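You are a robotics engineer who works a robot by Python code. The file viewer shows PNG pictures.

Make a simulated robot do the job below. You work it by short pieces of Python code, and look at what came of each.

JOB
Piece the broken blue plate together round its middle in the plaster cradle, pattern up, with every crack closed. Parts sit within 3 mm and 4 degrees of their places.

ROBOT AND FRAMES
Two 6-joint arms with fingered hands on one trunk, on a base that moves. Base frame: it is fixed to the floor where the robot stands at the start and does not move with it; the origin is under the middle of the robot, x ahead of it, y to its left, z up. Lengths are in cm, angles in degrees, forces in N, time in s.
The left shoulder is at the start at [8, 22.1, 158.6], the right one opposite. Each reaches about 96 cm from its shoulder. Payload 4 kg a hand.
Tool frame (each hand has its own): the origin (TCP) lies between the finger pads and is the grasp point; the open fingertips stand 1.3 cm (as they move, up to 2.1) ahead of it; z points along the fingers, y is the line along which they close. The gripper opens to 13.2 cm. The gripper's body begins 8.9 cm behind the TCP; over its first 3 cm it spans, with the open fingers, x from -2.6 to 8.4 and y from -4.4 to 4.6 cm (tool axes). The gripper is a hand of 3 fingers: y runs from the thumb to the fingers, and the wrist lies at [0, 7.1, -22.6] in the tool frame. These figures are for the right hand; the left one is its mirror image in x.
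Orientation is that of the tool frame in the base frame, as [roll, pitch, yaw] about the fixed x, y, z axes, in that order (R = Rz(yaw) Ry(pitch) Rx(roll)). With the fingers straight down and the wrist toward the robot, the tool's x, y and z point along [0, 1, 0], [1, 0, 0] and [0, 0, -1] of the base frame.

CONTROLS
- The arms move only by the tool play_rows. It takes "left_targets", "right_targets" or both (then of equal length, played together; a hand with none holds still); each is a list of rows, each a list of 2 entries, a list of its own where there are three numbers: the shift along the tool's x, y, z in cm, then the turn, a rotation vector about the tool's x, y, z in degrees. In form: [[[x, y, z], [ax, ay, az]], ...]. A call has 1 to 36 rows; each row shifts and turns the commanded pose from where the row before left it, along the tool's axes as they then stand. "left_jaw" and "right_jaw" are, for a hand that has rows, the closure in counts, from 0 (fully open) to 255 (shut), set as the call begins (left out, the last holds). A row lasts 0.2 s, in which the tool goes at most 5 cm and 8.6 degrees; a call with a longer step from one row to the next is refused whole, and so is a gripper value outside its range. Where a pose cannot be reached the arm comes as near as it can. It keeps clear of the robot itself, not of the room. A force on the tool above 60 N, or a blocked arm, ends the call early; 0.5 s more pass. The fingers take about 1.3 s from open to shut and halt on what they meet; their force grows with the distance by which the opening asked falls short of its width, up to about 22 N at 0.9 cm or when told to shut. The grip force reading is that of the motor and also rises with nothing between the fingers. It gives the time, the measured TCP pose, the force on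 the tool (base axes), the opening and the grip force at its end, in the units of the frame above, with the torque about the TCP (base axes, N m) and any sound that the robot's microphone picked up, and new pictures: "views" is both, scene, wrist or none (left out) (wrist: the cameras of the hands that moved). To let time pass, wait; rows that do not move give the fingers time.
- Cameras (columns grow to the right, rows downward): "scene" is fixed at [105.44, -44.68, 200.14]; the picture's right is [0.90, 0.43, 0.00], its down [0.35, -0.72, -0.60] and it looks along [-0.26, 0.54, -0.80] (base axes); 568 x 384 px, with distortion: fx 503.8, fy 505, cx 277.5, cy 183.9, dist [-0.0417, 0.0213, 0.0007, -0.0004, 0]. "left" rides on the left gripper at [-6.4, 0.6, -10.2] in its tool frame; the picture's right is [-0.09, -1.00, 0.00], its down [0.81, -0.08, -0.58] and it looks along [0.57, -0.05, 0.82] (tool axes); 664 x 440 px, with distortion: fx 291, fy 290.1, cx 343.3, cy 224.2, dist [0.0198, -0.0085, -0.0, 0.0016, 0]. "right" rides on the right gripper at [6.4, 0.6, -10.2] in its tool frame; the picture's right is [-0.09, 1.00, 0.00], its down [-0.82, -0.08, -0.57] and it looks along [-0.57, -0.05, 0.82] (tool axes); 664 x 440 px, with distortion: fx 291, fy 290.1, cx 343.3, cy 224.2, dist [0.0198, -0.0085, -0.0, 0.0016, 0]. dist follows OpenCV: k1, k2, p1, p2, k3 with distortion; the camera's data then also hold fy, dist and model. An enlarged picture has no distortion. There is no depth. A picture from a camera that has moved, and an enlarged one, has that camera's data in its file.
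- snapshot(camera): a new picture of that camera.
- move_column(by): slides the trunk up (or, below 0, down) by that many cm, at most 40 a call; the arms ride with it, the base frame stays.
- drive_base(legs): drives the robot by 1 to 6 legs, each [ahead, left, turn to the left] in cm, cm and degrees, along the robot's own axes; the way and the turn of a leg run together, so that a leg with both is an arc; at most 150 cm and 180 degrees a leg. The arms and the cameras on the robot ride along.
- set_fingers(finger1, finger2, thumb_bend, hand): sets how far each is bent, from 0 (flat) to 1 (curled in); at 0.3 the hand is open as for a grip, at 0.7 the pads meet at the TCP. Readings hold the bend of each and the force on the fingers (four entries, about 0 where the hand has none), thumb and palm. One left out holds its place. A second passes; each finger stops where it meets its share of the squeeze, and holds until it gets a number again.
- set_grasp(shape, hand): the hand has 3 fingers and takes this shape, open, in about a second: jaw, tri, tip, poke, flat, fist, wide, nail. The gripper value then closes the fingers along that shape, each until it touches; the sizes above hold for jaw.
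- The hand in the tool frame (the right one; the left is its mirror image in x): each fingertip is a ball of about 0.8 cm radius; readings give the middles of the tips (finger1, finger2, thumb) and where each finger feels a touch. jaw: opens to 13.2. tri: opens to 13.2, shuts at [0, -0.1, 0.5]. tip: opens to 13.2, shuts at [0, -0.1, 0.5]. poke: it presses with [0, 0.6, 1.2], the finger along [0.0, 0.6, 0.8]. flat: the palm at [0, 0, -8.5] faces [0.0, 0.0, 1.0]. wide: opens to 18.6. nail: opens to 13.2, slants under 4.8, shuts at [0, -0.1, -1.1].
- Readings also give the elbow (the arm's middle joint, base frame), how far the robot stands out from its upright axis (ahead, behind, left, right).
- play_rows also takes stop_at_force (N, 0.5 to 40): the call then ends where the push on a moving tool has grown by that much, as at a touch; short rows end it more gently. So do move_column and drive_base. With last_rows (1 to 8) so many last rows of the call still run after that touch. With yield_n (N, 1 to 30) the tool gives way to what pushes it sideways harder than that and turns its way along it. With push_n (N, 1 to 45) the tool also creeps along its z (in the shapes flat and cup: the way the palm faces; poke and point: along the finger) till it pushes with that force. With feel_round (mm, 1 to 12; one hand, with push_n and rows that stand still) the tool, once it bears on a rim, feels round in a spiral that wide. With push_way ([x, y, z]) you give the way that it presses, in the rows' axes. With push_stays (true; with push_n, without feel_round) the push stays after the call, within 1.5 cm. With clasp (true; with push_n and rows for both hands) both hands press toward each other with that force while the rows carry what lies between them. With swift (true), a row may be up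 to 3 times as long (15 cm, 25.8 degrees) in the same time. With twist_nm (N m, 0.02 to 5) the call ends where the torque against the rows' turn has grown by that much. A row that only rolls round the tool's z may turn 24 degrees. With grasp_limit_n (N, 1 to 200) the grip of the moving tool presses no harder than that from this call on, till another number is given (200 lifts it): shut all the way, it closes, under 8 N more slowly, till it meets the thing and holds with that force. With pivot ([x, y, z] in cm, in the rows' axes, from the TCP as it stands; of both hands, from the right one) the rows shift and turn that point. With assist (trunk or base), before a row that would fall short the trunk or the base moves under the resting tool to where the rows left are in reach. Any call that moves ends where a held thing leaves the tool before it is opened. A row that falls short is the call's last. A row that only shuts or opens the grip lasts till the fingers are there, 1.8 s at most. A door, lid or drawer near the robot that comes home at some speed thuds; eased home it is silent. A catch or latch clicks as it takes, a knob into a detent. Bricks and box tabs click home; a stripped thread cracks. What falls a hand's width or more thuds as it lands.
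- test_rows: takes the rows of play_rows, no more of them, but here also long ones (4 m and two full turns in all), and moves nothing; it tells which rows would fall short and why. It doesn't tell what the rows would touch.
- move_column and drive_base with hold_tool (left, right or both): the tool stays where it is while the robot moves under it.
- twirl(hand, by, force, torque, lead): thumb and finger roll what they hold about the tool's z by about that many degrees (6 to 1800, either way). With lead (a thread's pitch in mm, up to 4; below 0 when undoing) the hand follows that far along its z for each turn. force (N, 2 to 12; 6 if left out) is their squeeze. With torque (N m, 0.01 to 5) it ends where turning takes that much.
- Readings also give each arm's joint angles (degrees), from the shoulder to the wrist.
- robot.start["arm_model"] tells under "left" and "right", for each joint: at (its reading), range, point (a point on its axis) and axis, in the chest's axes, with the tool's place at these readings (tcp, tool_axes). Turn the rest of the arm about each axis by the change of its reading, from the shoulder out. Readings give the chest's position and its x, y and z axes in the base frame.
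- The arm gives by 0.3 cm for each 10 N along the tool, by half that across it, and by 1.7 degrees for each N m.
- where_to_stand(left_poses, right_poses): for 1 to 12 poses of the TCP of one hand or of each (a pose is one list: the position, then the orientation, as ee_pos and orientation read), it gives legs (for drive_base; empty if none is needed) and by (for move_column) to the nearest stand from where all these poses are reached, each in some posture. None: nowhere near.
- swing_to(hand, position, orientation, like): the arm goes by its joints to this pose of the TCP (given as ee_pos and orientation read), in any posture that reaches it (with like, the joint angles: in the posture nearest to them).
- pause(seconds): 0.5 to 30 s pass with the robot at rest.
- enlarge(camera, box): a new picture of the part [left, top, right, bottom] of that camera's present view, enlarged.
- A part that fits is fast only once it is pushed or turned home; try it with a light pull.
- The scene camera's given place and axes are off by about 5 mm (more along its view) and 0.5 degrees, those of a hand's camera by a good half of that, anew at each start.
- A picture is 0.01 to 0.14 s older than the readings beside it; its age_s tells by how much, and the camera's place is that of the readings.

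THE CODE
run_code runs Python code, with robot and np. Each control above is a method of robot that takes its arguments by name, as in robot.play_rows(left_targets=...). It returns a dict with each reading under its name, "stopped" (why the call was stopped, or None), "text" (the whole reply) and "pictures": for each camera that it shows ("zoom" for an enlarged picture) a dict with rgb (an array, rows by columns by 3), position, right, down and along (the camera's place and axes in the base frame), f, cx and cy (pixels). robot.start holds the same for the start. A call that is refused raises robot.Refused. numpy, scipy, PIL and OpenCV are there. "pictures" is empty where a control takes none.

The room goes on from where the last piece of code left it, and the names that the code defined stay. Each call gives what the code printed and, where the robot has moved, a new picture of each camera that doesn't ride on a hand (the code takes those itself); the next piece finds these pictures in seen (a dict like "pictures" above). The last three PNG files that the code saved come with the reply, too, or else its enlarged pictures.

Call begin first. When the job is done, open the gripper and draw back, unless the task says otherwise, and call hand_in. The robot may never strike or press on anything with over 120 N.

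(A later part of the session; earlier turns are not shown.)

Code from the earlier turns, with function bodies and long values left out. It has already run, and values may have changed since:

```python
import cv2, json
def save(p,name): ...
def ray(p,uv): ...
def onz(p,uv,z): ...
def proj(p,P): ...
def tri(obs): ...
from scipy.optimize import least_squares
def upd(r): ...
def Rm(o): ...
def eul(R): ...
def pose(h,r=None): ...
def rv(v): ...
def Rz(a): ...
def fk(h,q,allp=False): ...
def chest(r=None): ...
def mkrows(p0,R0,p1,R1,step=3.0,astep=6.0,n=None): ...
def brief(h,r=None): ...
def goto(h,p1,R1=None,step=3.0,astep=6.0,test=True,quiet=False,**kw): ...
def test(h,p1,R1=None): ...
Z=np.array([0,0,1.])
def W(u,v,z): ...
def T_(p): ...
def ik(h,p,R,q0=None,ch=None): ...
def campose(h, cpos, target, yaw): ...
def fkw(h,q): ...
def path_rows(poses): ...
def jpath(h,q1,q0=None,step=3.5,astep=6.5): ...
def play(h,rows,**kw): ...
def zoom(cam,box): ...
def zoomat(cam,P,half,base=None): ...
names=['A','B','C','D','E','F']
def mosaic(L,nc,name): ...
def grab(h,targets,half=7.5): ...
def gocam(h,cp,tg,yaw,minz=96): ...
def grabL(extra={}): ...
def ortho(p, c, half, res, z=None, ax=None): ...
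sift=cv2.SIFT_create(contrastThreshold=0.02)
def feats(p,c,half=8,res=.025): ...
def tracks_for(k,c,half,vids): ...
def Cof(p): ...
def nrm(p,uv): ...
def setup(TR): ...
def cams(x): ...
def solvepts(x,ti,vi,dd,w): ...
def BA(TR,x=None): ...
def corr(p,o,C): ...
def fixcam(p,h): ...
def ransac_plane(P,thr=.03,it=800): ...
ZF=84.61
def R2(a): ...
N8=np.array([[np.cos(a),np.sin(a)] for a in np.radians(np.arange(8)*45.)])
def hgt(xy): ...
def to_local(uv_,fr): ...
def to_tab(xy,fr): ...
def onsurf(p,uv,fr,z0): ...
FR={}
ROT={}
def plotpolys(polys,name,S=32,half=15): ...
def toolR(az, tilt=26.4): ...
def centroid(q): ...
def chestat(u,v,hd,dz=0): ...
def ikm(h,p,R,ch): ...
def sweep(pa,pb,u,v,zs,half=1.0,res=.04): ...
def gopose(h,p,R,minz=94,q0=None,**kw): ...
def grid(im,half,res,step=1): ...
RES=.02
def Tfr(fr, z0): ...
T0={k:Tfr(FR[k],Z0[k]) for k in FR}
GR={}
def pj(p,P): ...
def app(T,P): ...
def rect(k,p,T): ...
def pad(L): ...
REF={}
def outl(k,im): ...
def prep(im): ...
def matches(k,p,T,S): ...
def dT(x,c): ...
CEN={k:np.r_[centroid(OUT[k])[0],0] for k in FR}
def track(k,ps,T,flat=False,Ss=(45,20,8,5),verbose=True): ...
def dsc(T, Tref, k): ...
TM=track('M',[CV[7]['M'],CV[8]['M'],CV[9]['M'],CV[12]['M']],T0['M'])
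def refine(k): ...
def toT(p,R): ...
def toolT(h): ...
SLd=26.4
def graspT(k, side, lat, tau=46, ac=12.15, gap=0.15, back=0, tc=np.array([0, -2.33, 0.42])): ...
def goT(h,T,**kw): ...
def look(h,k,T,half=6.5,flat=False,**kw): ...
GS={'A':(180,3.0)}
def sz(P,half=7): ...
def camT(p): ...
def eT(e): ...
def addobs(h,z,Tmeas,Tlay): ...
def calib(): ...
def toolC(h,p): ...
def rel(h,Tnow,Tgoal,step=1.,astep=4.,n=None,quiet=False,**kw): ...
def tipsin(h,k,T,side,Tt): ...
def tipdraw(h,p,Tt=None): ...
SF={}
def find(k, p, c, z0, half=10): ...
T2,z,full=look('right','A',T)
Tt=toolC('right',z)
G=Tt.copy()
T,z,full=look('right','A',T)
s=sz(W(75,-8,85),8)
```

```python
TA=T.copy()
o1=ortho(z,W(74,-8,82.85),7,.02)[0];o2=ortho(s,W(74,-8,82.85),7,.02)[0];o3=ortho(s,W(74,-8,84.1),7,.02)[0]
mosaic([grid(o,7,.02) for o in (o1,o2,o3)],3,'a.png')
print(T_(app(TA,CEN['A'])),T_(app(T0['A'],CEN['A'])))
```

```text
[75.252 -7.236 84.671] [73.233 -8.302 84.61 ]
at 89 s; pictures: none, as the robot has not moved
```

View /workdir/runs/start0/a.png

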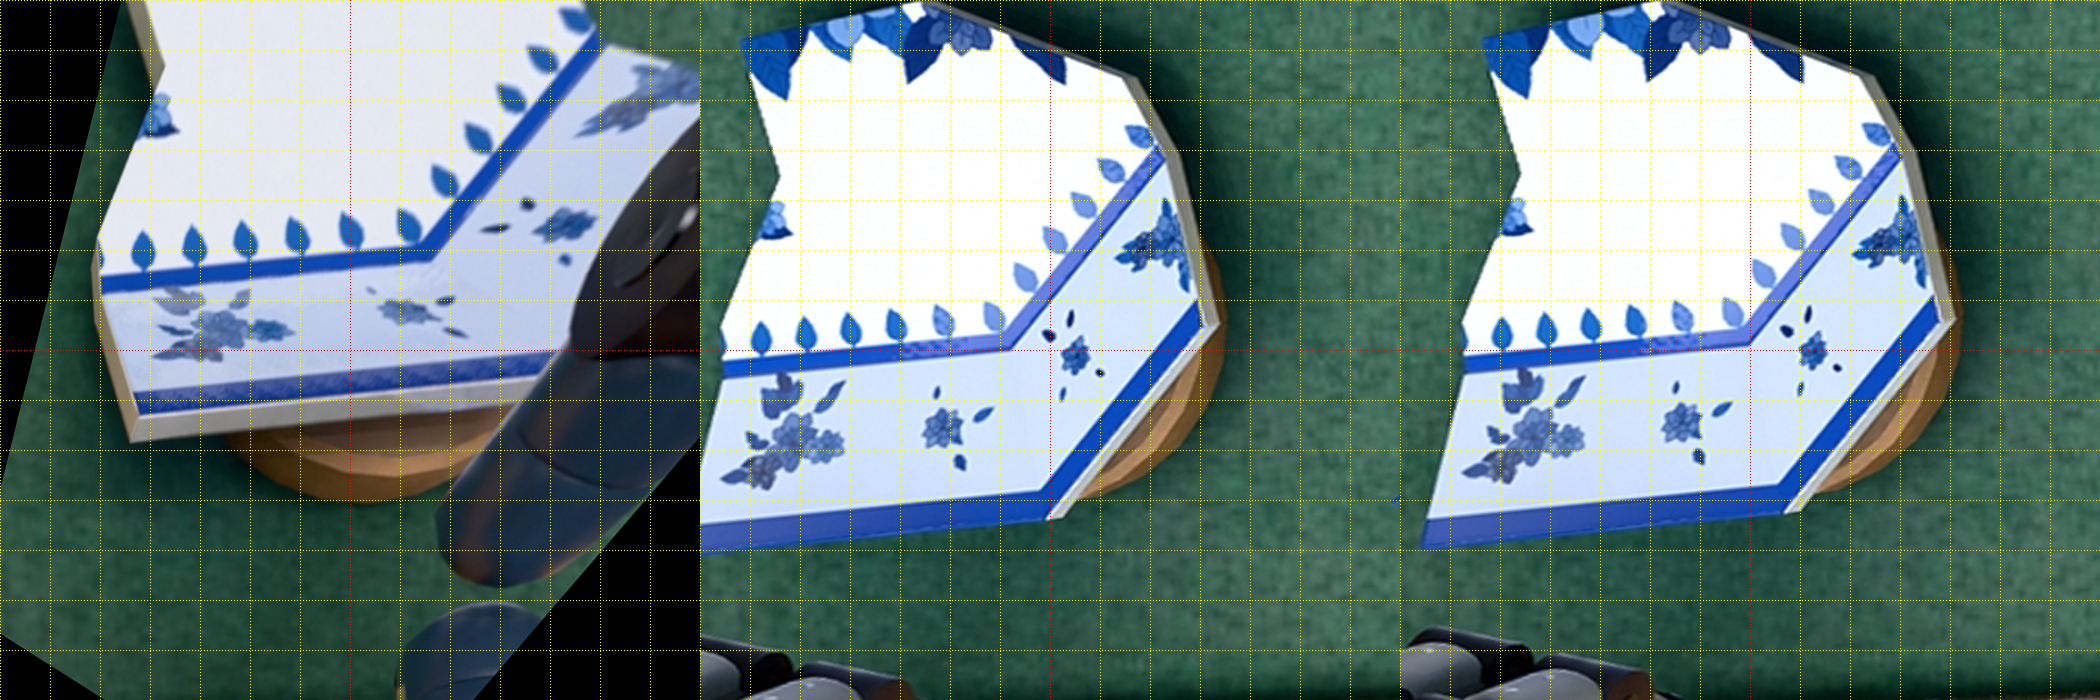

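```python
TC=np.array([0,-1.76,.4])
Tt=toolC('right',z);G=Tt.copy();G[:3,3]+=W(-.5,0,1.0)
rel('right',Tt,G,step=.5,quiet=True)
r=upd(robot.play_rows(right_targets=[[[0,0,0],[0,0,0]]]*4,right_jaw=220));print(r['right_shape'],r['right_fingertips'],r['right_grip_width'])
GS['A']=(180,1.6)
def approach(h,k,T,tau=41,ac=12.25):
    for bk,gap,st in ((3.0,.3,.8),(1.6,.3,.5),(0,.3,.3)):
        Tn,z,full=look(h,k,T,verbose=False)
        if Tn is None: print('lost');return T,z
        print('  moved?',dsc(Tn,T,k));T=Tn
        # keep the shard level: use measured position and yaw
        Tt=toolC(h,z);r=rel(h,Tt,T@graspT(k,*GS[k],tau=tau,ac=ac,back=bk,gap=gap,tc=TC),step=st,stop_at_force=3,quiet=True)
        if r['stopped']: brief(h);break
    Tn,z,full=look(h,k,T);print('  moved?',dsc(Tn,T,k));tipsin(h,k,Tn,GS[k][0],toolC(h,z));brief(h)
    return Tn,z
T,z=approach('right','A',TA)
s=sz(pose('right')[0]);mosaic(pad([tipdraw('right',z),s['rgb']]),2,'a.png')
```

```text
jaw [[1.16, 1.41, 0.48], [-1.25, 1.51, 0.49], [-0.01, -1.62, 0.36]] 1.63
  moved? [ 0.121 -0.079  0.008  0.103 -0.023  0.009]
  moved? [ 0.147  0.137 -0.182  0.12  -0.222  0.323]
  moved? [-0.21  -0.119  0.134 -0.107  0.269 -0.224]
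right t 95.8 pos [68.87, 19.5, 86.06] ori [131.2, 0.0, 116.6] F [-1.2, 1.6, -0.7] M [0.06, -0.01, -0.01] w 1.79 gf 0.1 ff [0.1, 0.0, 0.0, 0.0, 0.5, 0.0] q [-24.3, 2.3, 0.0, 67.8, -3.2, -61.6, 19.6] stopped stopped in row 5 (right hand): the force on the tool changed by as much as was asked; the commanded pose now lies on the row's line, as far along as the tool got
A inl 47/53 med 0.009
  moved? [ 0.038  0.093  0.005 -0.139 -0.02  -0.105]
tips (apothem, lateral, dist) [[11.47, 0.36, 1.8], [11.45, 2.85, 1.88], [12.3, 1.63, -1.4]]
right t 95.8 pos [68.87, 19.5, 86.06] ori [131.2, 0.0, 116.6] F [-1.2, 1.6, -0.7] M [0.06, -0.01, -0.01] w 1.79 gf 0.1 ff [0.1, 0.0, 0.0, 0.0, 0.5, 0.0] q [-24.3, 2.3, 0.0, 67.8, -3.2, -61.6, 19.6] stopped stopped in row 5 (right hand): the force on the tool changed by as much as was asked; the commanded pose now lies on the row's line, as far along as the tool got
at 96 s; pictures: scene, a.png
```

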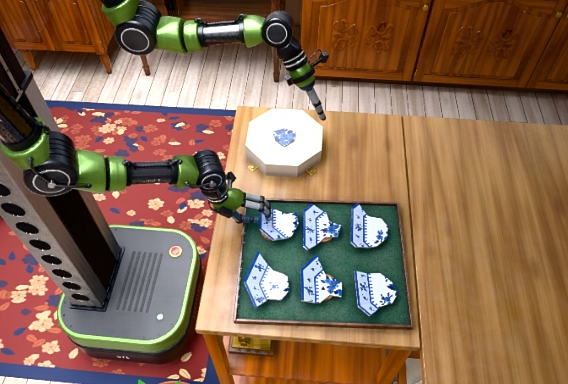

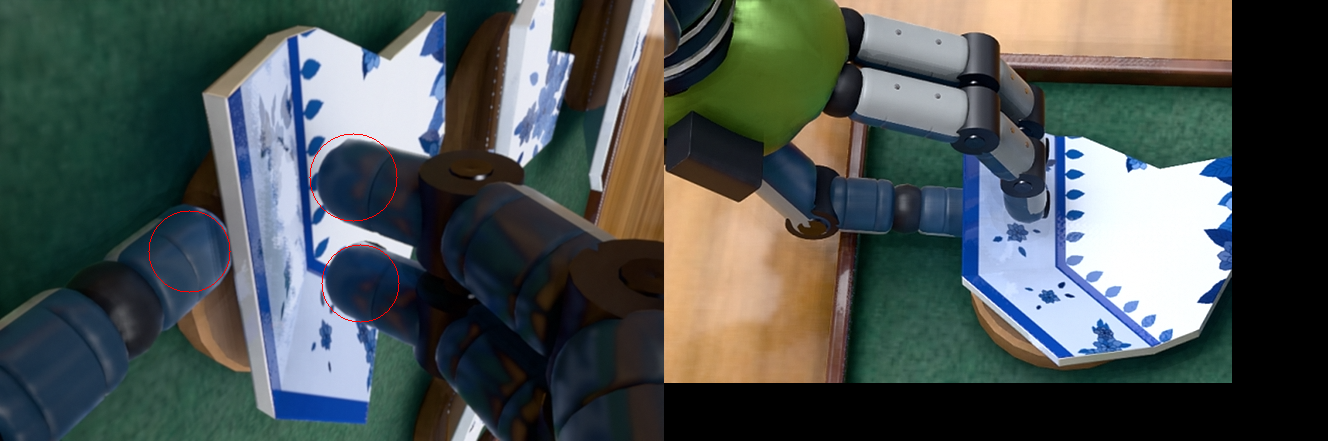

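```python
def nrmv(T,side):
    n=np.r_[N8[side//45],0];s=np.radians(SLd);return T[:3,:3]@(-n*np.sin(s)+Z*np.cos(s)),T[:3,:3]@(n*np.cos(s)+Z*np.sin(s))
up,outw=nrmv(T,180)
Tt=toolC('right',z);G=Tt.copy();G[:3,3]+=up*.22
rel('right',Tt,G,step=.12)
T,z,full=look('right','A',T);tipsin('right','A',T,180,toolC('right',z));Tb=T.copy()
r=upd(robot.play_rows(right_targets=[[[0,0,0],[0,0,0]]]*4,right_jaw=255,grasp_limit_n=200));brief('right');print(r['right_fingertips'],r.get('right_touch'),r['right_bend'])
T,z,full=look('right','A',T);tipsin('right','A',T,180,toolC('right',z));print(dsc(T,Tb,'A'))
save({'rgb':tipdraw('right',z)},'a.png')
```

```text
right t 96.6 pos [68.9, 19.61, 86.34] ori [131.2, 0.1, 116.5] F [-1.0, 0.1, -0.5] M [0.0, 0.0, -0.02] w 1.81 gf 0.0 ff [0.0, 0.1, 0.1, 0.0, 0.8, 0.0] q [-24.3, 2.2, 0.0, 68.1, -3.2, -61.9, 19.6] stopped None
A inl 48/55 med 0.011
tips (apothem, lateral, dist) [[11.5, 0.34, 1.94], [11.48, 2.83, 2.03], [12.38, 1.51, -1.35]]
right t 99.0 pos [68.94, 19.61, 86.36] ori [131.0, 0.0, 116.7] F [0.9, 0.1, 0.1] M [0.04, -0.05, 0.02] w 0.55 gf 14.5 ff [5.6, 5.4, 0.1, 0.0, 10.5, 0.1] q [-24.3, 2.2, 0.0, 68.1, -3.3, -61.8, 19.6] stopped None
[[1.17, 0.36, 0.42], [-1.15, 0.44, 0.46], [0.01, -1.4, 0.32]] [[1.04, -0.21, 0.49], [-1.22, -0.2, 0.51], [0.01, -0.8, 0.18]] [0.72, 0.72, 0.66]
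A inl 25/29 med 0.007
tips (apothem, lateral, dist) [[11.92, 0.39, 0.71], [11.86, 2.71, 0.77], [12.37, 1.54, -0.98]]
[ 0.095 -0.029 -0.005 -0.397  1.138  0.139]
at 99 s; pictures: scene, a.png
```

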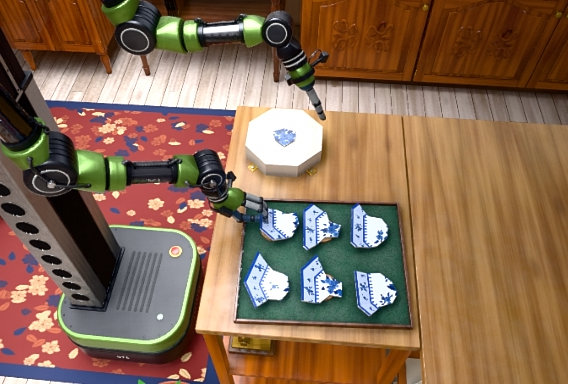

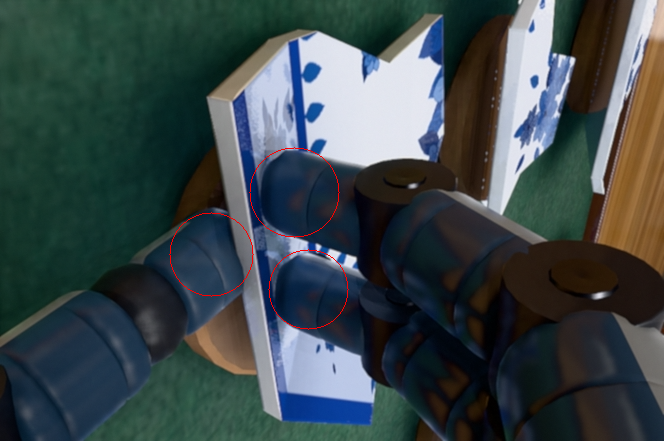

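```python
def rotabout(T,P,axis,ang,shift=(0,0,0)):
    D=np.eye(4);D[:3,:3]=rv(np.array(axis)*ang);D[:3,3]=P-D[:3,:3]@P+np.array(shift);return D@T
def inhand(h,k,Hrel,Ss=(45,20,8,5)):
    full=fixcam(robot.snapshot(camera=h)['pictures'][h],h);Tt=toolC(h,full)
    T,z,full=look(h,k,Tt@Hrel,Ss=Ss)
    if T is None: return None,None,z,full
    return np.linalg.inv(toolC(h,z))@T,T,z,full
def tilt(T): return np.round(T_(np.degrees(np.cross(Z,T[:3,2])))[:2],2)
H=np.linalg.inv(toolC('right',z))@T
for i in range(3):
    Tt=toolC('right',z);P=app(Tt,np.array([0,-.5,.4]))
    G=rotabout(Tt,P,Tt[:3,0],3.5,[0,0,.4])
    print('tau',np.degrees(np.arcsin(-G[2,2])))
    r=rel('right',Tt,G,n=4);print(r['right_fingertips'])
    if r['stopped']:break
    H2,T,z,full=inhand('right','A',H);print('slip',dsc(T,toolC('right',z)@H,'A'),'tilt',tilt(T),'z',app(T,CEN['A'])[2]);H=H2
    tipsin('right','A',T,180,toolC('right',z))
s=sz(pose('right')[0]+W(3,0,0));mosaic(pad([tipdraw('right',z),s['rgb']]),2,'a.png')
```

```text
tau 44.50444055122497
right t 100.3 pos [68.82, 19.56, 86.75] ori [134.4, 0.2, 116.6] F [0.5, 0.3, 0.6] M [0.0, -0.04, 0.02] w 0.56 gf 15.0 ff [6.6, 7.0, 0.0, 0.0, 13.2, 0.1] q [-23.5, 3.3, 0.0, 68.9, -1.9, -66.7, 18.2] stopped None
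[[1.17, 0.36, 0.42], [-1.15, 0.44, 0.46], [0.01, -1.4, 0.32]]
A inl 26/30 med 0.008
slip [ 0.01   0.041  0.002 -0.354  0.248  0.758] tilt [-1.24  4.86] z 84.82770000182828
tips (apothem, lateral, dist) [[11.91, 0.4, 0.72], [11.87, 2.72, 0.74], [12.36, 1.52, -1.0]]
tau 47.919910032143285
right t 101.6 pos [69.07, 19.57, 87.2] ori [138.0, 0.0, 116.6] F [0.6, 0.4, 0.4] M [0.0, -0.08, 0.0] w 0.56 gf 15.5 ff [6.4, 6.9, 0.0, 0.0, 13.0, 0.0] q [-23.0, 4.7, 0.0, 69.1, -0.7, -71.8, 17.1] stopped None
[[1.17, 0.36, 0.42], [-1.15, 0.44, 0.46], [0.01, -1.4, 0.32]]
A inl 25/30 med 0.011
slip [-0.047 -0.031  0.001 -0.539  0.513 -0.391] tilt [-2.1   8.91] z 85.04442006398314
tips (apothem, lateral, dist) [[11.89, 0.41, 0.72], [11.84, 2.73, 0.74], [12.32, 1.54, -1.0]]
tau 51.49522296173342
right t 102.7 pos [68.96, 19.66, 87.43] ori [141.5, 0.1, 116.2] F [0.2, 0.5, -0.2] M [0.02, -0.04, 0.04] w 0.48 gf 15.3 ff [6.1, 6.6, 0.0, 0.0, 12.4, 0.0] q [-22.5, 6.3, 0.0, 68.8, 0.3, -76.3, 16.7] stopped None
[[1.24, 0.31, 0.39], [-1.15, 0.44, 0.46], [0.01, -1.4, 0.32]]
A inl 27/30 med 0.010
slip [ 0.059  0.031  0.011  0.194 -0.94   0.56 ] tilt [-2.41 11.26] z 85.0985841009604
tips (apothem, lateral, dist) [[11.95, 0.33, 0.7], [11.87, 2.73, 0.75], [12.37, 1.52, -0.97]]
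at 103 s; pictures: scene, a.png
```

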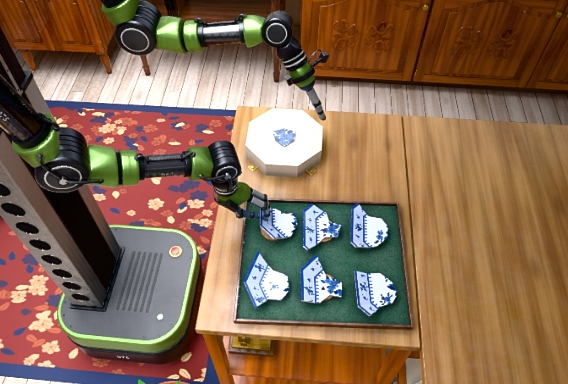

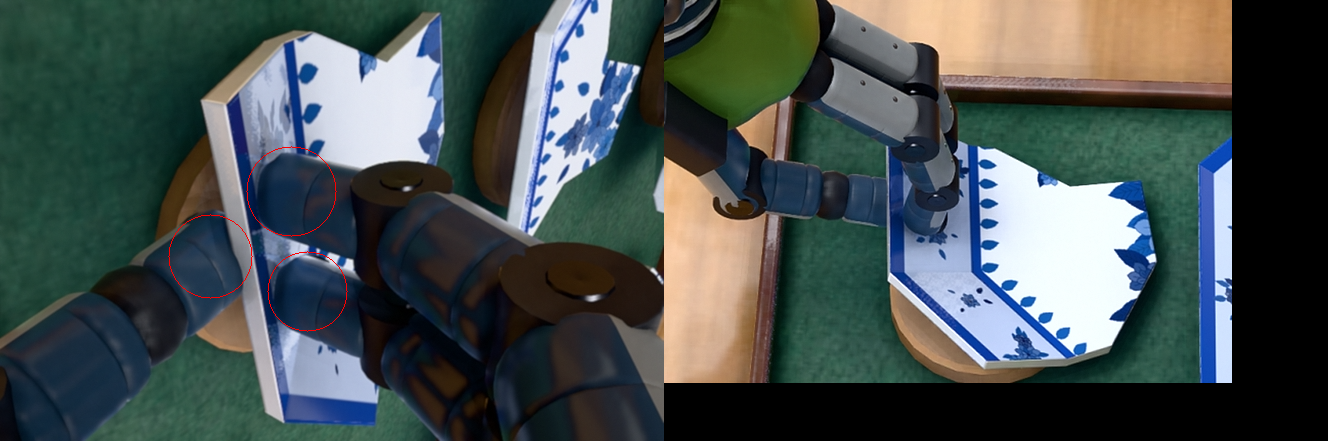

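```python
for i in range(3):
    Tt=toolC('right',z);P=app(Tt,np.array([0,-.5,.4]))
    G=rotabout(Tt,P,Tt[:3,0],-4,[0,0,.2])
    print('tau',np.degrees(np.arcsin(-G[2,2])))
    r=rel('right',Tt,G,n=4);print(r['right_fingertips'])
    if r['stopped']:break
    H2,T,z,full=inhand('right','A',H);print('slip',dsc(T,toolC('right',z)@H,'A'),'tilt',tilt(T),'z',app(T,CEN['A'])[2]);H=H2
    tipsin('right','A',T,180,toolC('right',z))
s=sz(pose('right')[0]+W(3,0,0));mosaic(pad([tipdraw('right',z),s['rgb']]),2,'a.png')
```

```text
tau 47.37422500964638
right t 103.9 pos [69.09, 19.65, 87.68] ori [137.6, 0.3, 116.4] F [0.4, 0.3, -0.3] M [0.01, -0.02, 0.0] w 0.43 gf 15.6 ff [5.8, 6.0, 0.1, 0.1, 11.8, 0.1] q [-23.2, 4.2, 0.0, 70.6, -1.0, -72.6, 17.7] stopped None
[[1.24, 0.31, 0.39], [-1.15, 0.44, 0.46], [0.01, -1.4, 0.32]]
A inl 12/17 med 0.007
slip [-0.121  0.011 -0.322 -0.401  4.82   0.157] tilt [-2.52 12.34] z 85.33137922878602
tips (apothem, lateral, dist) [[12.01, 0.34, 0.72], [11.95, 2.74, 0.77], [12.31, 1.53, -1.0]]
tau 43.64501123721861
right t 105.1 pos [68.98, 19.76, 87.83] ori [133.8, 0.3, 116.3] F [0.1, -0.8, -0.7] M [0.01, 0.02, 0.03] w 0.42 gf 15.7 ff [6.2, 5.9, 0.0, 0.0, 12.5, 0.0] q [-23.9, 2.3, 0.0, 72.0, -2.4, -68.3, 18.9] stopped None
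[[1.24, 0.31, 0.39], [-1.15, 0.44, 0.46], [0.0, -1.35, 0.34]]
A track failed
Traceback (most recent call last):
  File "code40", line 8, in <module>
    H2,T,z,full=inhand('right','A',H);print('slip',dsc(T,toolC('right',z)@H,'A'),'tilt',tilt(T),'z',app(T,CEN['A'])[2]);H=H2
                                                   ~~~^^^^^^^^^^^^^^^^^^^^^^^^^^
  File "code22", line 43, in dsc
    return np.r_[T_(app(T,CEN[k])-app(Tref,CEN[k])),T_(np.degrees(Rot.from_matrix(T[:3,:3]@Tref[:3,:3].T).as_rotvec()))]
                    ~~~^^^^^^^^^^
  File "code21", line 17, in app
    def app(T,P): return P@T[:3,:3].T+T[:3,3]
                           ~^^^^^^^
TypeError: 'NoneType' object is not subscriptable
at 105 s; pictures: scene, 261_zoom.png, 265_zoom.png
```

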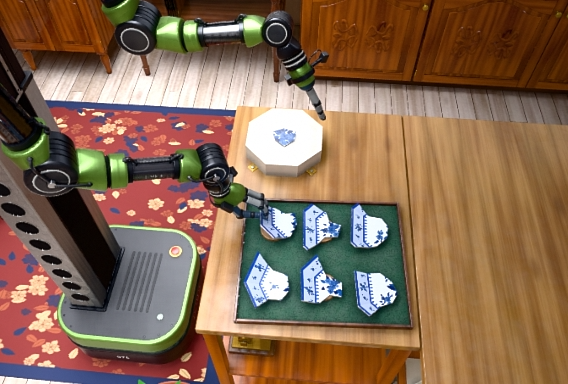

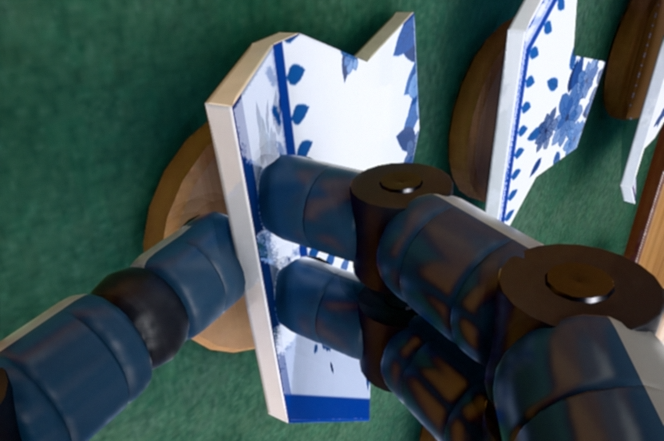

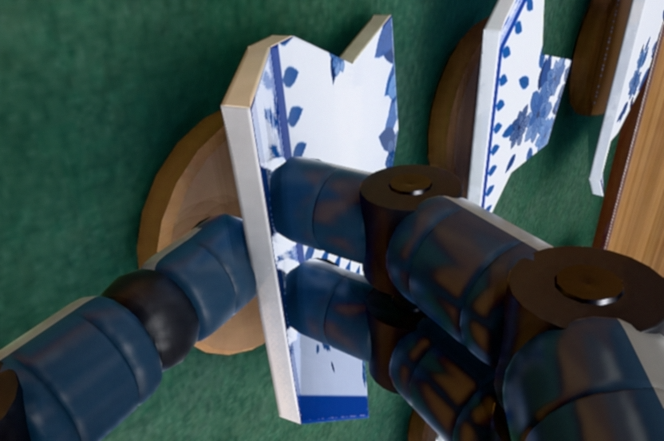

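```python
def slook(k,T,half=6.5,**kw):
    s=sz(app(T,CEN[k]),half);return track(k,s,T,**kw),s
T=toolC('right',z)@H
T,s=slook('A',T);print(tilt(T),app(T,CEN['A'])[2]);tipsin('right','A',T,180,toolT('right'))
for i in range(4):
    Tt=toolT('right');P=app(Tt,np.array([0,-.5,.4]))
    G=rotabout(Tt,P,Tt[:3,0],-4,[0,0,.15])
    print('tau',np.degrees(np.arcsin(-G[2,2])))
    r=rel('right',Tt,G,n=4);print(r['right_fingertips'],r.get('right_touch'))
    if r['stopped']:break
    T,s=slook('A',T);print(tilt(T),app(T,CEN['A'])[2]);tipsin('right','A',T,180,toolT('right'))
z=zoom('right',[200,60,500,260])
mosaic(pad([z['rgb'],s['rgb']]),2,'a.png')
```

```text
A inl 71/72 med 0.008
[-2.03 14.42] 85.06109762345535
tips (apothem, lateral, dist) [[12.27, 0.34, 0.89], [12.24, 2.73, 0.98], [12.4, 1.55, -0.79]]
tau 39.79934563552851
right t 106.4 pos [68.98, 19.56, 88.14] ori [129.8, 0.4, 116.3] F [0.2, -0.2, -0.8] M [-0.03, 0.0, -0.01] w 0.49 gf 15.2 ff [6.5, 5.9, 0.0, 0.0, 12.9, 0.0] q [-24.7, 0.7, 0.0, 72.7, -4.1, -63.9, 20.4] stopped None
[[1.24, 0.37, 0.37], [-1.15, 0.44, 0.46], [0.0, -1.35, 0.34]] [[1.18, -0.21, 0.35], [-1.2, -0.25, 0.41], [0.05, -0.72, 0.32]]
A inl 73/74 med 0.009
[-1.63 16.  ] 85.11847458050724
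tips (apothem, lateral, dist) [[12.51, 0.55, 0.97], [12.46, 2.94, 1.04], [12.47, 1.79, -0.75]]
tau 35.79899299354728
right t 107.7 pos [68.98, 19.51, 88.13] ori [125.8, 0.4, 116.4] F [-0.1, -0.1, -1.3] M [0.02, 0.04, -0.01] w 0.45 gf 15.3 ff [6.4, 6.2, 0.0, 0.0, 13.3, 0.0] q [-25.4, -0.9, 0.0, 72.9, -6.0, -58.8, 22.2] stopped None
[[1.24, 0.37, 0.37], [-1.15, 0.44, 0.46], [0.0, -1.35, 0.34]] [[1.21, -0.28, 0.4], [-1.09, -0.28, 0.27], [0.04, -0.71, 0.34]]
A inl 76/77 med 0.008
[-0.74 15.68] 85.35363969815107
tips (apothem, lateral, dist) [[12.4, 0.47, 0.79], [12.36, 2.86, 0.9], [12.27, 1.74, -0.91]]
tau 31.799134287583836
right t 109.0 pos [68.83, 19.57, 88.36] ori [121.8, 0.4, 116.3] F [0.0, -0.7, -0.5] M [-0.01, 0.02, -0.01] w 0.45 gf 14.7 ff [6.4, 6.1, 0.0, 0.0, 13.4, 0.0] q [-26.1, -2.2, 0.0, 72.6, -8.3, -53.6, 24.3] stopped None
[[1.24, 0.37, 0.37], [-1.15, 0.44, 0.46], [0.0, -1.35, 0.34]] [[1.16, -0.19, 0.4], [-1.13, -0.17, 0.31], [-0.03, -0.72, 0.44]]
A inl 74/77 med 0.008
[-0.25 12.26] 85.69981822105865
tips (apothem, lateral, dist) [[12.5, 0.29, 0.84], [12.46, 2.68, 0.97], [12.36, 1.56, -0.85]]
tau 27.799263839304007
right t 110.6 pos [68.76, 19.56, 88.37] ori [117.9, 0.0, 116.2] F [0.0, -0.5, -1.1] M [-0.01, 0.05, -0.02] w 0.46 gf 14.7 ff [6.3, 6.0, 0.0, 0.1, 13.1, 0.0] q [-26.8, -3.4, 0.0, 72.1, -10.5, -48.3, 26.7] stopped None
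[[1.24, 0.37, 0.37], [-1.14, 0.32, 0.41], [0.0, -1.35, 0.34]] [[1.19, -0.21, 0.52], [-1.04, -0.17, 0.3], [0.01, -0.72, 0.41]]
A inl 75/78 med 0.009
[0.71 8.79] 85.96628489442784
tips (apothem, lateral, dist) [[12.47, 0.37, 0.83], [12.47, 2.75, 0.84], [12.33, 1.65, -0.85]]
at 111 s; pictures: scene, a.png
```

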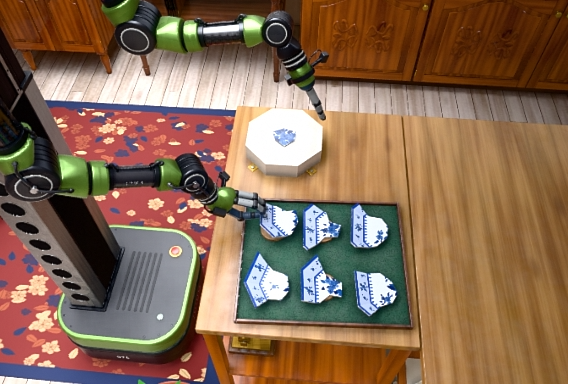

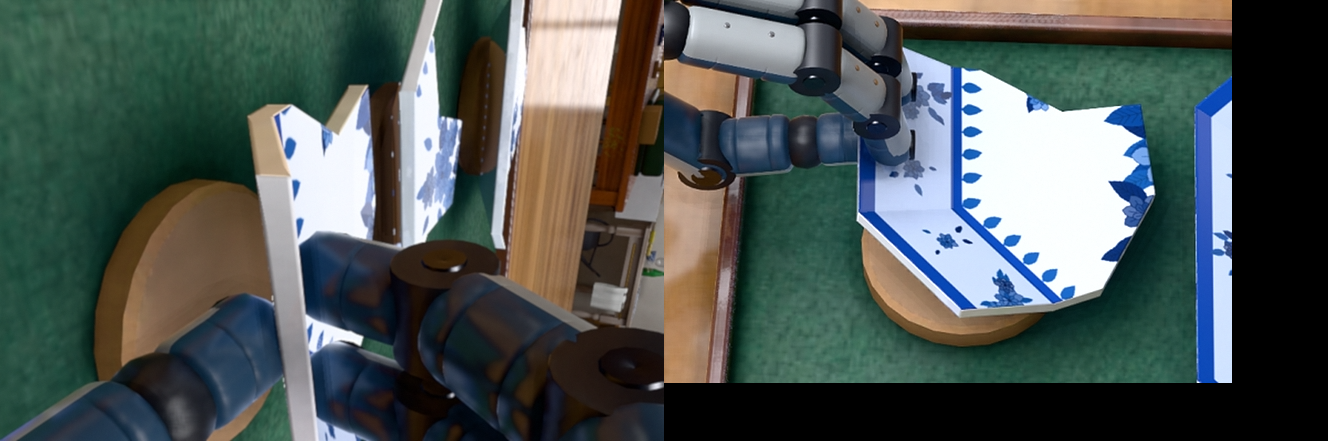

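```python
Tt=toolT('right');P=app(Tt,np.array([0,-.5,.4]))
G=rotabout(Tt,P,Tt[:3,0],-8.5,[0,0,.4]);r=rel('right',Tt,G,n=8)
def hlook(h,k,T,side):
    T,s=slook(k,T);Tt=toolT(h);print('tilt',tilt(T),'c',T_(app(T,CEN[k])));tipsin(h,k,T,side,Tt);return T,s
T,s=hlook('right','A',T,180);Ta=T.copy();za=zoom('right',[220,120,420,253])
r=upd(robot.pause(seconds=15));brief('right')
T,s=hlook('right','A',T,180);print(dsc(T,Ta,'A'));zb=zoom('right',[220,120,420,253])
mosaic([za,zb],2,'a.png')
```

```text
right t 112.5 pos [68.67, 19.45, 88.87] ori [109.4, 0.0, 116.5] F [0.2, 0.6, -0.9] M [-0.04, 0.06, 0.04] w 0.46 gf 15.3 ff [6.4, 6.0, 0.0, 0.0, 13.2, 0.0] q [-28.3, -4.9, 0.0, 69.5, -18.6, -37.3, 34.5] stopped None
A inl 77/79 med 0.009
tilt [1.57 0.92] c [75.54  -7.041 86.937]
tips (apothem, lateral, dist) [[12.54, 0.46, 0.92], [12.54, 2.84, 0.93], [12.38, 1.75, -0.76]]
right t 127.5 pos [68.64, 19.45, 88.87] ori [109.4, 0.0, 116.5] F [0.0, -0.1, -1.4] M [-0.01, 0.06, 0.01] w 0.48 gf 15.3 ff [6.9, 5.9, 0.0, 0.0, 13.7, 0.0] q [-28.3, -4.9, 0.0, 69.5, -18.7, -37.2, 34.6] stopped None
A inl 78/80 med 0.009
tilt [1.76 0.78] c [75.585 -6.97  87.004]
tips (apothem, lateral, dist) [[12.49, 0.38, 0.79], [12.61, 2.86, 0.88], [12.4, 1.65, -0.92]]
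[ 0.045  0.07   0.067  0.218 -0.188  1.715]
at 127 s; pictures: scene, a.png
```

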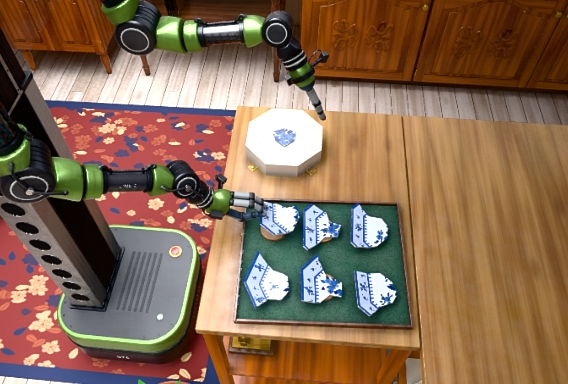

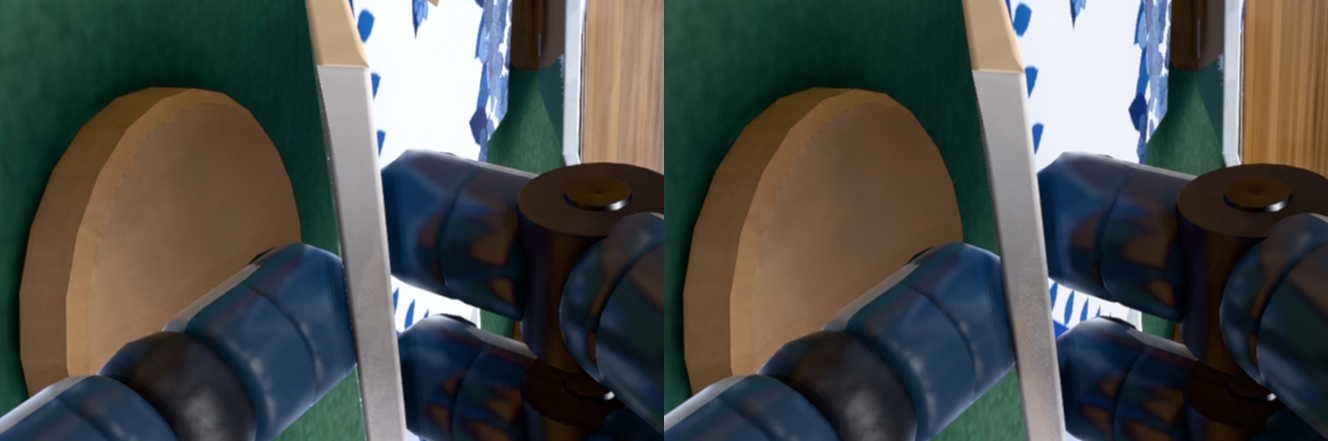

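```python
TG={k:TM@toT([0,0,0],Rz(ROT[k])) for k in names}
Rl_=Rz(np.degrees(np.arctan2(TM[1,0],TM[0,0])));TM[:3,:3]=Rl_
TG={k:TM@toT([0,0,0],Rz(ROT[k])) for k in names}
H=np.linalg.inv(toolT('right'))@T
gocam('left',W(66,30,116),W(73,20,87),-80)
def radial(k):
    c=TG[k][:3,:3]@CEN[k];return c/np.linalg.norm(c)
def shifted(T,d): T=T.copy();T[:3,3]+=d;return T
Tt=toolT('right');G1=shifted(Tt,W(-1.5,0,4.5));G2=shifted(TG['A'],radial('A')*2+Z*3.5)@np.linalg.inv(H)
print(T_(G2[:3,3]),ik('right',G2[:3,3],G2[:3,:3]))
rows=mkrows(Tt[:3,3],Tt[:3,:3],G1[:3,3],G1[:3,:3],1,3)+mkrows(G1[:3,3],G1[:3,:3],G2[:3,3],G2[:3,:3],1.5,3);print(len(rows))
print(robot.test_rows(right_targets=rows)['text'])
```

```text
left t 130.1 pos [55.79, 49.55, 105.48] ori [-156.5, 44.5, -139.6] F [0.7, 0.0, -0.9] M [-0.01, -0.02, 0.02] w 13.19 gf 0.0 ff [0.1, 0.0, 0.1, 0.0, 0.0, 0.0] q [29.4, -11.5, 0.0, 102.1, 71.2, -81.0, 45.8] stopped None
[66.32  10.105 92.396] (array([-36.719,  -2.781,   0.   ,  73.806,   2.883, -39.971,  -8.795]), 2.667377906186995e-14, 63.21870515806421)
18
every row is in reach
right fingertips at the last pose, as now bent (base frame): [[57.5, 34.0, 92.5], [59.6, 32.8, 92.6], [58.4, 32.8, 91.0]]
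at 130 s; pictures: scene
```

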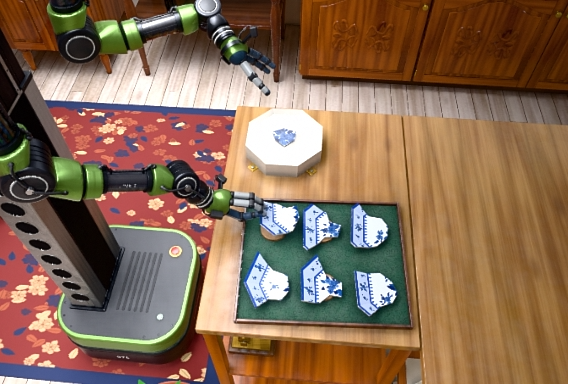

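```python
r=play('right',rows);brief('right')
def movecam(p,D):
    T=D@camT(p);return corr(p,T[:3,3],T[:3,:3])
PLACED={'M':TM}
def locate(h,verbose=True):
    # correction D that brings hand camera h into the scene camera's frame, from the middle piece
    T,z,full=look(h,'M',TM,verbose=False)
    P,Q=matches('M',z,T,6);c=TM[:3,3]
    f=lambda x:(pj(movecam(z,dT(np.r_[x[:3],0,0,x[3]],c)),app(TM,P))-Q).ravel()*30/z['f']
    x=least_squares(f,np.zeros(4)).x;s=least_squares(f,x,loss='cauchy',f_scale=.015)
    if verbose: print('cam corr',s.x,len(P),'med %.3f'%np.median(np.abs(s.fun)))
    return dT(np.r_[s.x[:3],0,0,s.x[3]],c)
def both(k,T,hc,D=None,**kw):
    if D is None: D=locate(hc)
    T1,z,full=look(hc,k,np.linalg.inv(D)@T,verbose=False)
    if T1 is not None: T=D@T1
    z=movecam(z,D);s=sz(app(T,CEN[k]),6.5)
    T=track(k,[z,s],T,**kw);print(k,'vs place',dsc(T,TG[k],k));return T,z,s
T,z,s=both('A',toolT('right')@H,'left');tipsin('right','A',T,180,toolT('right'))
print(dsc(slook('M',TM,flat=True)[0],TM,'M'))
mosaic(pad([z['rgb'],s['rgb']]),2,'a.png')
```

```text
right t 134.2 pos [58.33, 33.01, 92.4] ori [108.8, 2.0, 154.1] F [-0.7, -0.8, -1.1] M [-0.04, 0.0, 0.02] w 0.53 gf 21.8 ff [9.9, 8.7, 0.0, 0.0, 19.5, 0.0] q [-37.0, -3.3, 0.0, 73.9, 2.7, -39.2, -8.7] stopped None
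cam corr [-0.029  0.104  0.158 -0.093] 115 med 0.001
A inl 148/150 med 0.016
A vs place [-0.745 -2.06   3.645 -0.497 -0.041  0.221]
tips (apothem, lateral, dist) [[12.36, 0.06, 0.69], [12.48, 2.54, 0.78], [12.33, 1.35, -0.88]]
M inl 112/114 med 0.005
[ 0.     0.008  0.     0.     0.    -0.013]
at 134 s; pictures: scene, a.png
```

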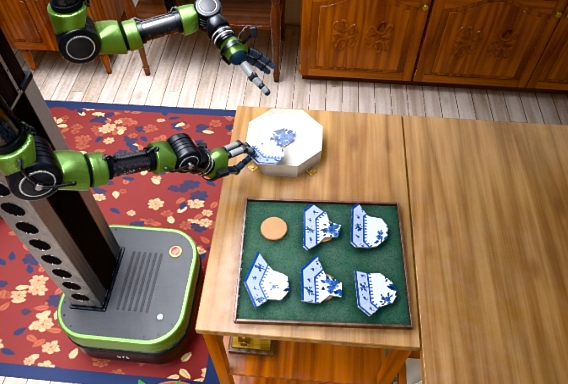

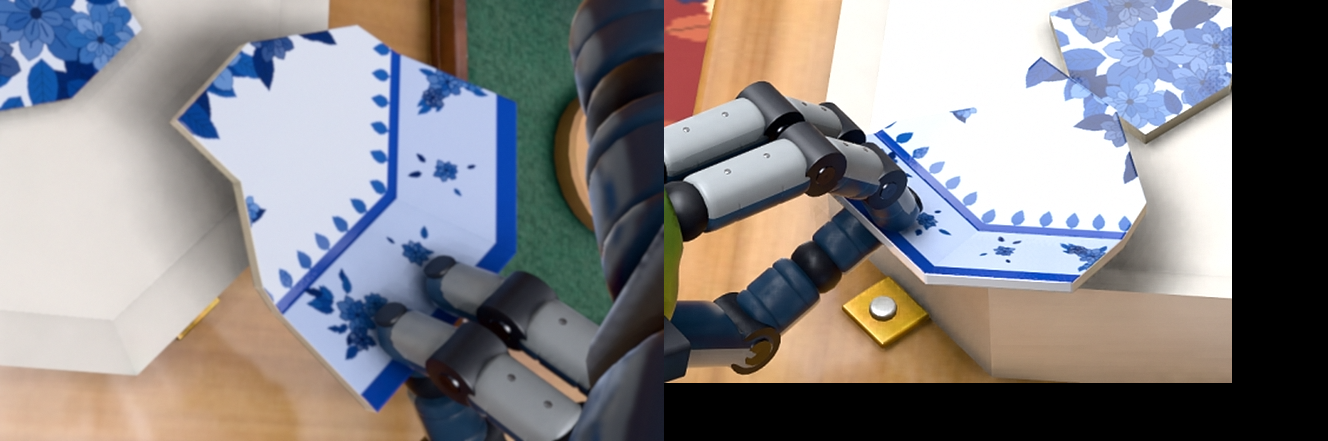

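```python
def servo(h,k,T,goal,hc,step=.5,D=None,**kw):
    Tt=toolT(h);Hh=np.linalg.inv(Tt)@T
    r=rel(h,Tt,goal@np.linalg.inv(Hh),step=step,astep=1.5,**kw)
    T,z,s=both(k,goal,hc,D);tipsin(h,k,T,GS[k][0],toolT(h));return T,z,s
T,z,s=servo('right','A',T,shifted(TG['A'],radial('A')*.7+Z*.9),'left',step=.7,stop_at_force=3)
T,z,s=servo('right','A',T,shifted(TG['A'],radial('A')*.2+Z*.25),'left',step=.25,stop_at_force=3)
mosaic(pad([z['rgb'],s['rgb']]),2,'a.png')
```

```text
right t 136.0 pos [58.28, 34.59, 89.54] ori [108.4, 1.6, 153.7] F [0.1, 0.3, -1.5] M [-0.02, 0.07, 0.01] w 0.53 gf 22.0 ff [9.9, 8.7, 0.1, 0.0, 19.5, 0.0] q [-38.4, 0.9, 0.0, 63.8, 1.9, -33.1, -6.4] stopped None
cam corr [-0.024  0.108  0.154 -0.089] 115 med 0.001
A inl 150/151 med 0.012
A vs place [-0.348 -0.671  0.935 -0.116 -0.001 -0.008]
tips (apothem, lateral, dist) [[12.18, 0.08, 0.64], [12.3, 2.56, 0.72], [12.15, 1.37, -0.93]]
right t 137.1 pos [58.4, 34.96, 88.99] ori [108.4, 1.6, 153.7] F [0.5, 1.3, -1.1] M [-0.03, 0.03, -0.01] w 0.53 gf 21.6 ff [9.9, 8.6, 0.0, 0.1, 19.4, 0.0] q [-38.7, 2.5, 0.0, 60.7, 1.7, -31.5, -5.9] stopped None
cam corr [-0.029  0.095  0.16  -0.089] 115 med 0.001
A inl 150/152 med 0.013
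A vs place [-0.072 -0.228  0.28  -0.064  0.061 -0.029]
tips (apothem, lateral, dist) [[12.32, 0.16, 0.68], [12.44, 2.63, 0.76], [12.28, 1.44, -0.89]]
at 137 s; pictures: scene, a.png
```

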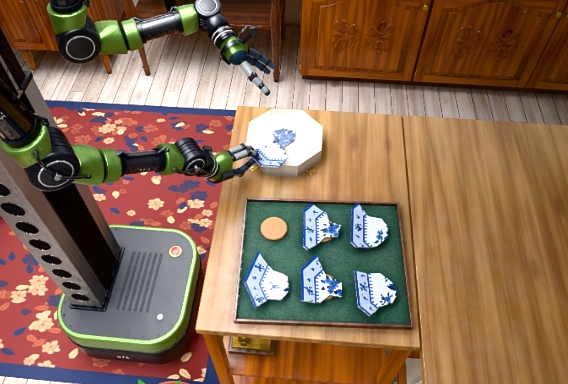

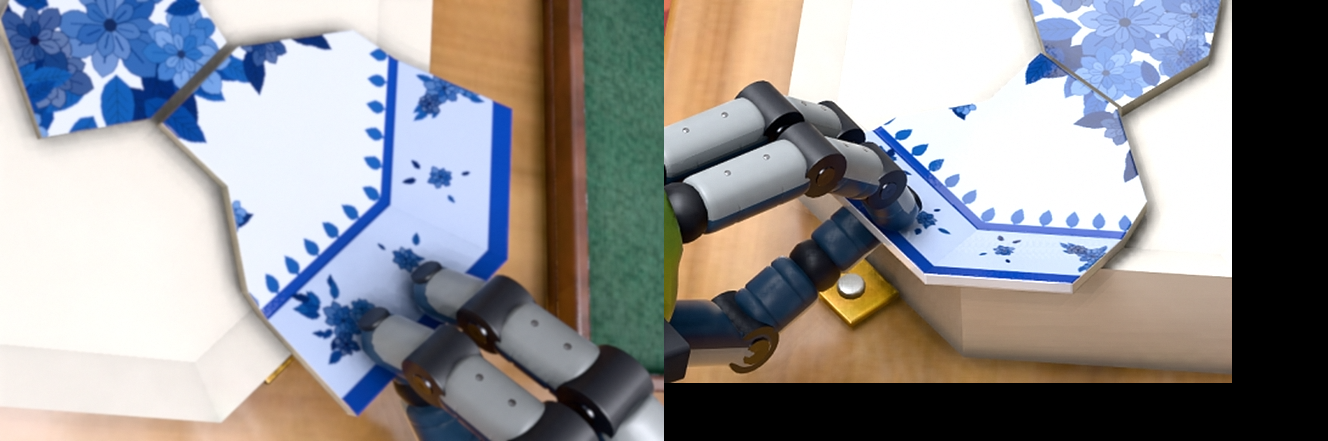

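```python
T,z,s=servo('right','A',T,shifted(TG['A'],radial('A')*.02+Z*.08),'left',step=.1,stop_at_force=3)
T,z,s=servo('right','A',T,shifted(TG['A'],radial('A')*.0-Z*.02),'left',step=.05,stop_at_force=3)
mosaic(pad([z['rgb'],s['rgb']]),2,'a.png')
```

```text
right t 138.1 pos [58.41, 35.25, 88.84] ori [108.4, 1.6, 153.6] F [-0.1, 0.0, -0.9] M [-0.08, 0.03, 0.03] w 0.53 gf 21.8 ff [9.9, 8.7, 0.1, 0.1, 19.9, 0.0] q [-38.9, 3.2, 0.0, 59.4, 1.5, -31.0, -5.6] stopped None
cam corr [-0.021  0.105  0.157 -0.091] 115 med 0.001
A inl 150/151 med 0.012
A vs place [ 0.079  0.021  0.021 -0.094  0.092 -0.043]
tips (apothem, lateral, dist) [[12.37, 0.12, 0.77], [12.5, 2.59, 0.84], [12.34, 1.4, -0.81]]
right t 138.8 pos [58.41, 35.3, 88.75] ori [108.5, 1.6, 153.7] F [0.4, 0.9, 0.1] M [-0.01, 0.02, 0.0] w 0.53 gf 21.9 ff [10.1, 8.9, 0.0, 0.1, 19.0, 0.0] q [-39.0, 3.1, 0.0, 59.4, 1.5, -30.8, -5.5] stopped None
cam corr [-0.029  0.088  0.165 -0.099] 115 med 0.001
A inl 150/152 med 0.015
A vs place [ 0.067  0.045  0.015 -0.028 -0.113 -0.171]
tips (apothem, lateral, dist) [[12.32, 0.13, 0.72], [12.36, 2.56, 0.7], [12.29, 1.42, -0.85]]
at 139 s; pictures: scene, a.png
```

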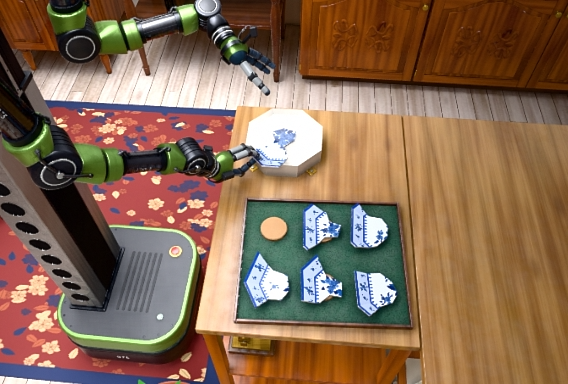

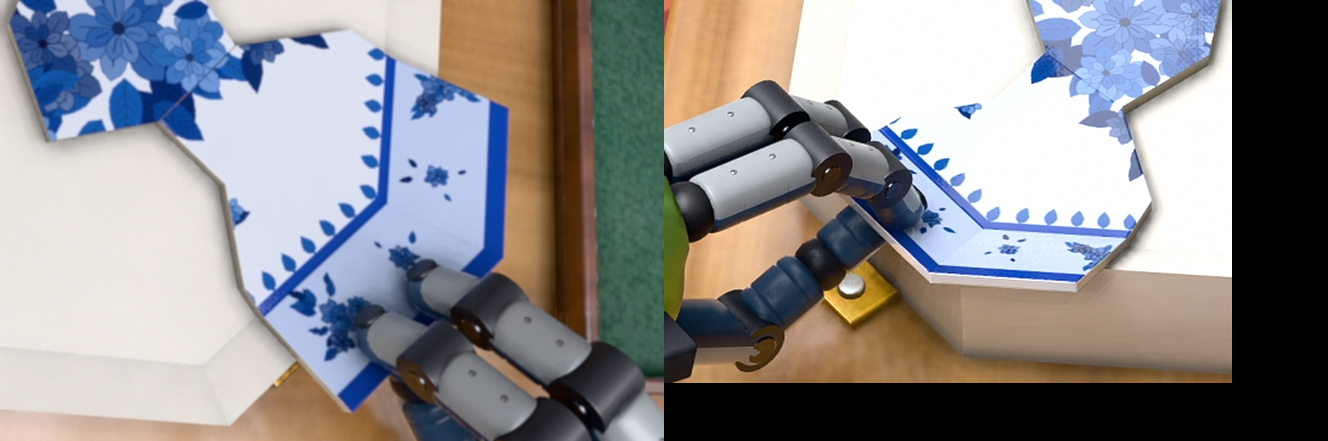

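```python
Tt=toolT('right');rel('right',Tt,shifted(Tt,W(-.07,-.06,0)),n=2)
T,z,s=both('A',T,'left')
r=upd(robot.play_rows(right_targets=[[[0,0,0],[0,0,0]]]*3,right_jaw=205));brief('right');print(r['right_fingertips'])
T,z,s=both('A',T,'left');tipsin('right','A',T,180,toolT('right'))
print(dsc(slook('M',TM,flat=True)[0],TM,'M'))
mosaic(pad([z['rgb'],s['rgb']]),2,'a.png')
```

```text
right t 139.4 pos [58.39, 35.28, 88.74] ori [108.4, 1.6, 153.7] F [0.1, 0.6, 0.6] M [0.02, -0.01, 0.01] w 0.53 gf 22.1 ff [10.4, 9.2, 0.1, 0.0, 18.4, 0.0] q [-39.0, 3.1, 0.0, 59.4, 1.5, -30.7, -5.5] stopped None
cam corr [-0.02   0.108  0.159 -0.091] 115 med 0.001
A inl 149/152 med 0.010
A vs place [ 0.022  0.051  0.071  0.534 -0.781  0.043]
right t 141.0 pos [58.33, 35.21, 88.6] ori [108.4, 1.6, 153.6] F [0.5, 0.1, 0.4] M [0.0, -0.02, -0.02] w 2.47 gf 0.1 ff [0.0, 0.0, 0.1, 0.0, 0.1, 0.0] q [-39.0, 2.9, 0.0, 59.5, 1.4, -30.7, -5.5] stopped None
[[1.27, 1.95, 0.46], [-1.18, 2.03, 0.54], [-0.02, -2.21, 0.4]]
cam corr [-0.024  0.104  0.163 -0.091] 115 med 0.001
A inl 151/155 med 0.013
A vs place [ 0.006  0.043  0.011 -0.274 -0.008  0.063]
tips (apothem, lateral, dist) [[12.45, 0.09, 2.21], [12.49, 2.54, 2.31], [12.03, 1.42, -1.92]]
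M inl 113/114 med 0.005
[ 0.     0.008  0.     0.     0.    -0.022]
at 141 s; pictures: scene, a.png
```

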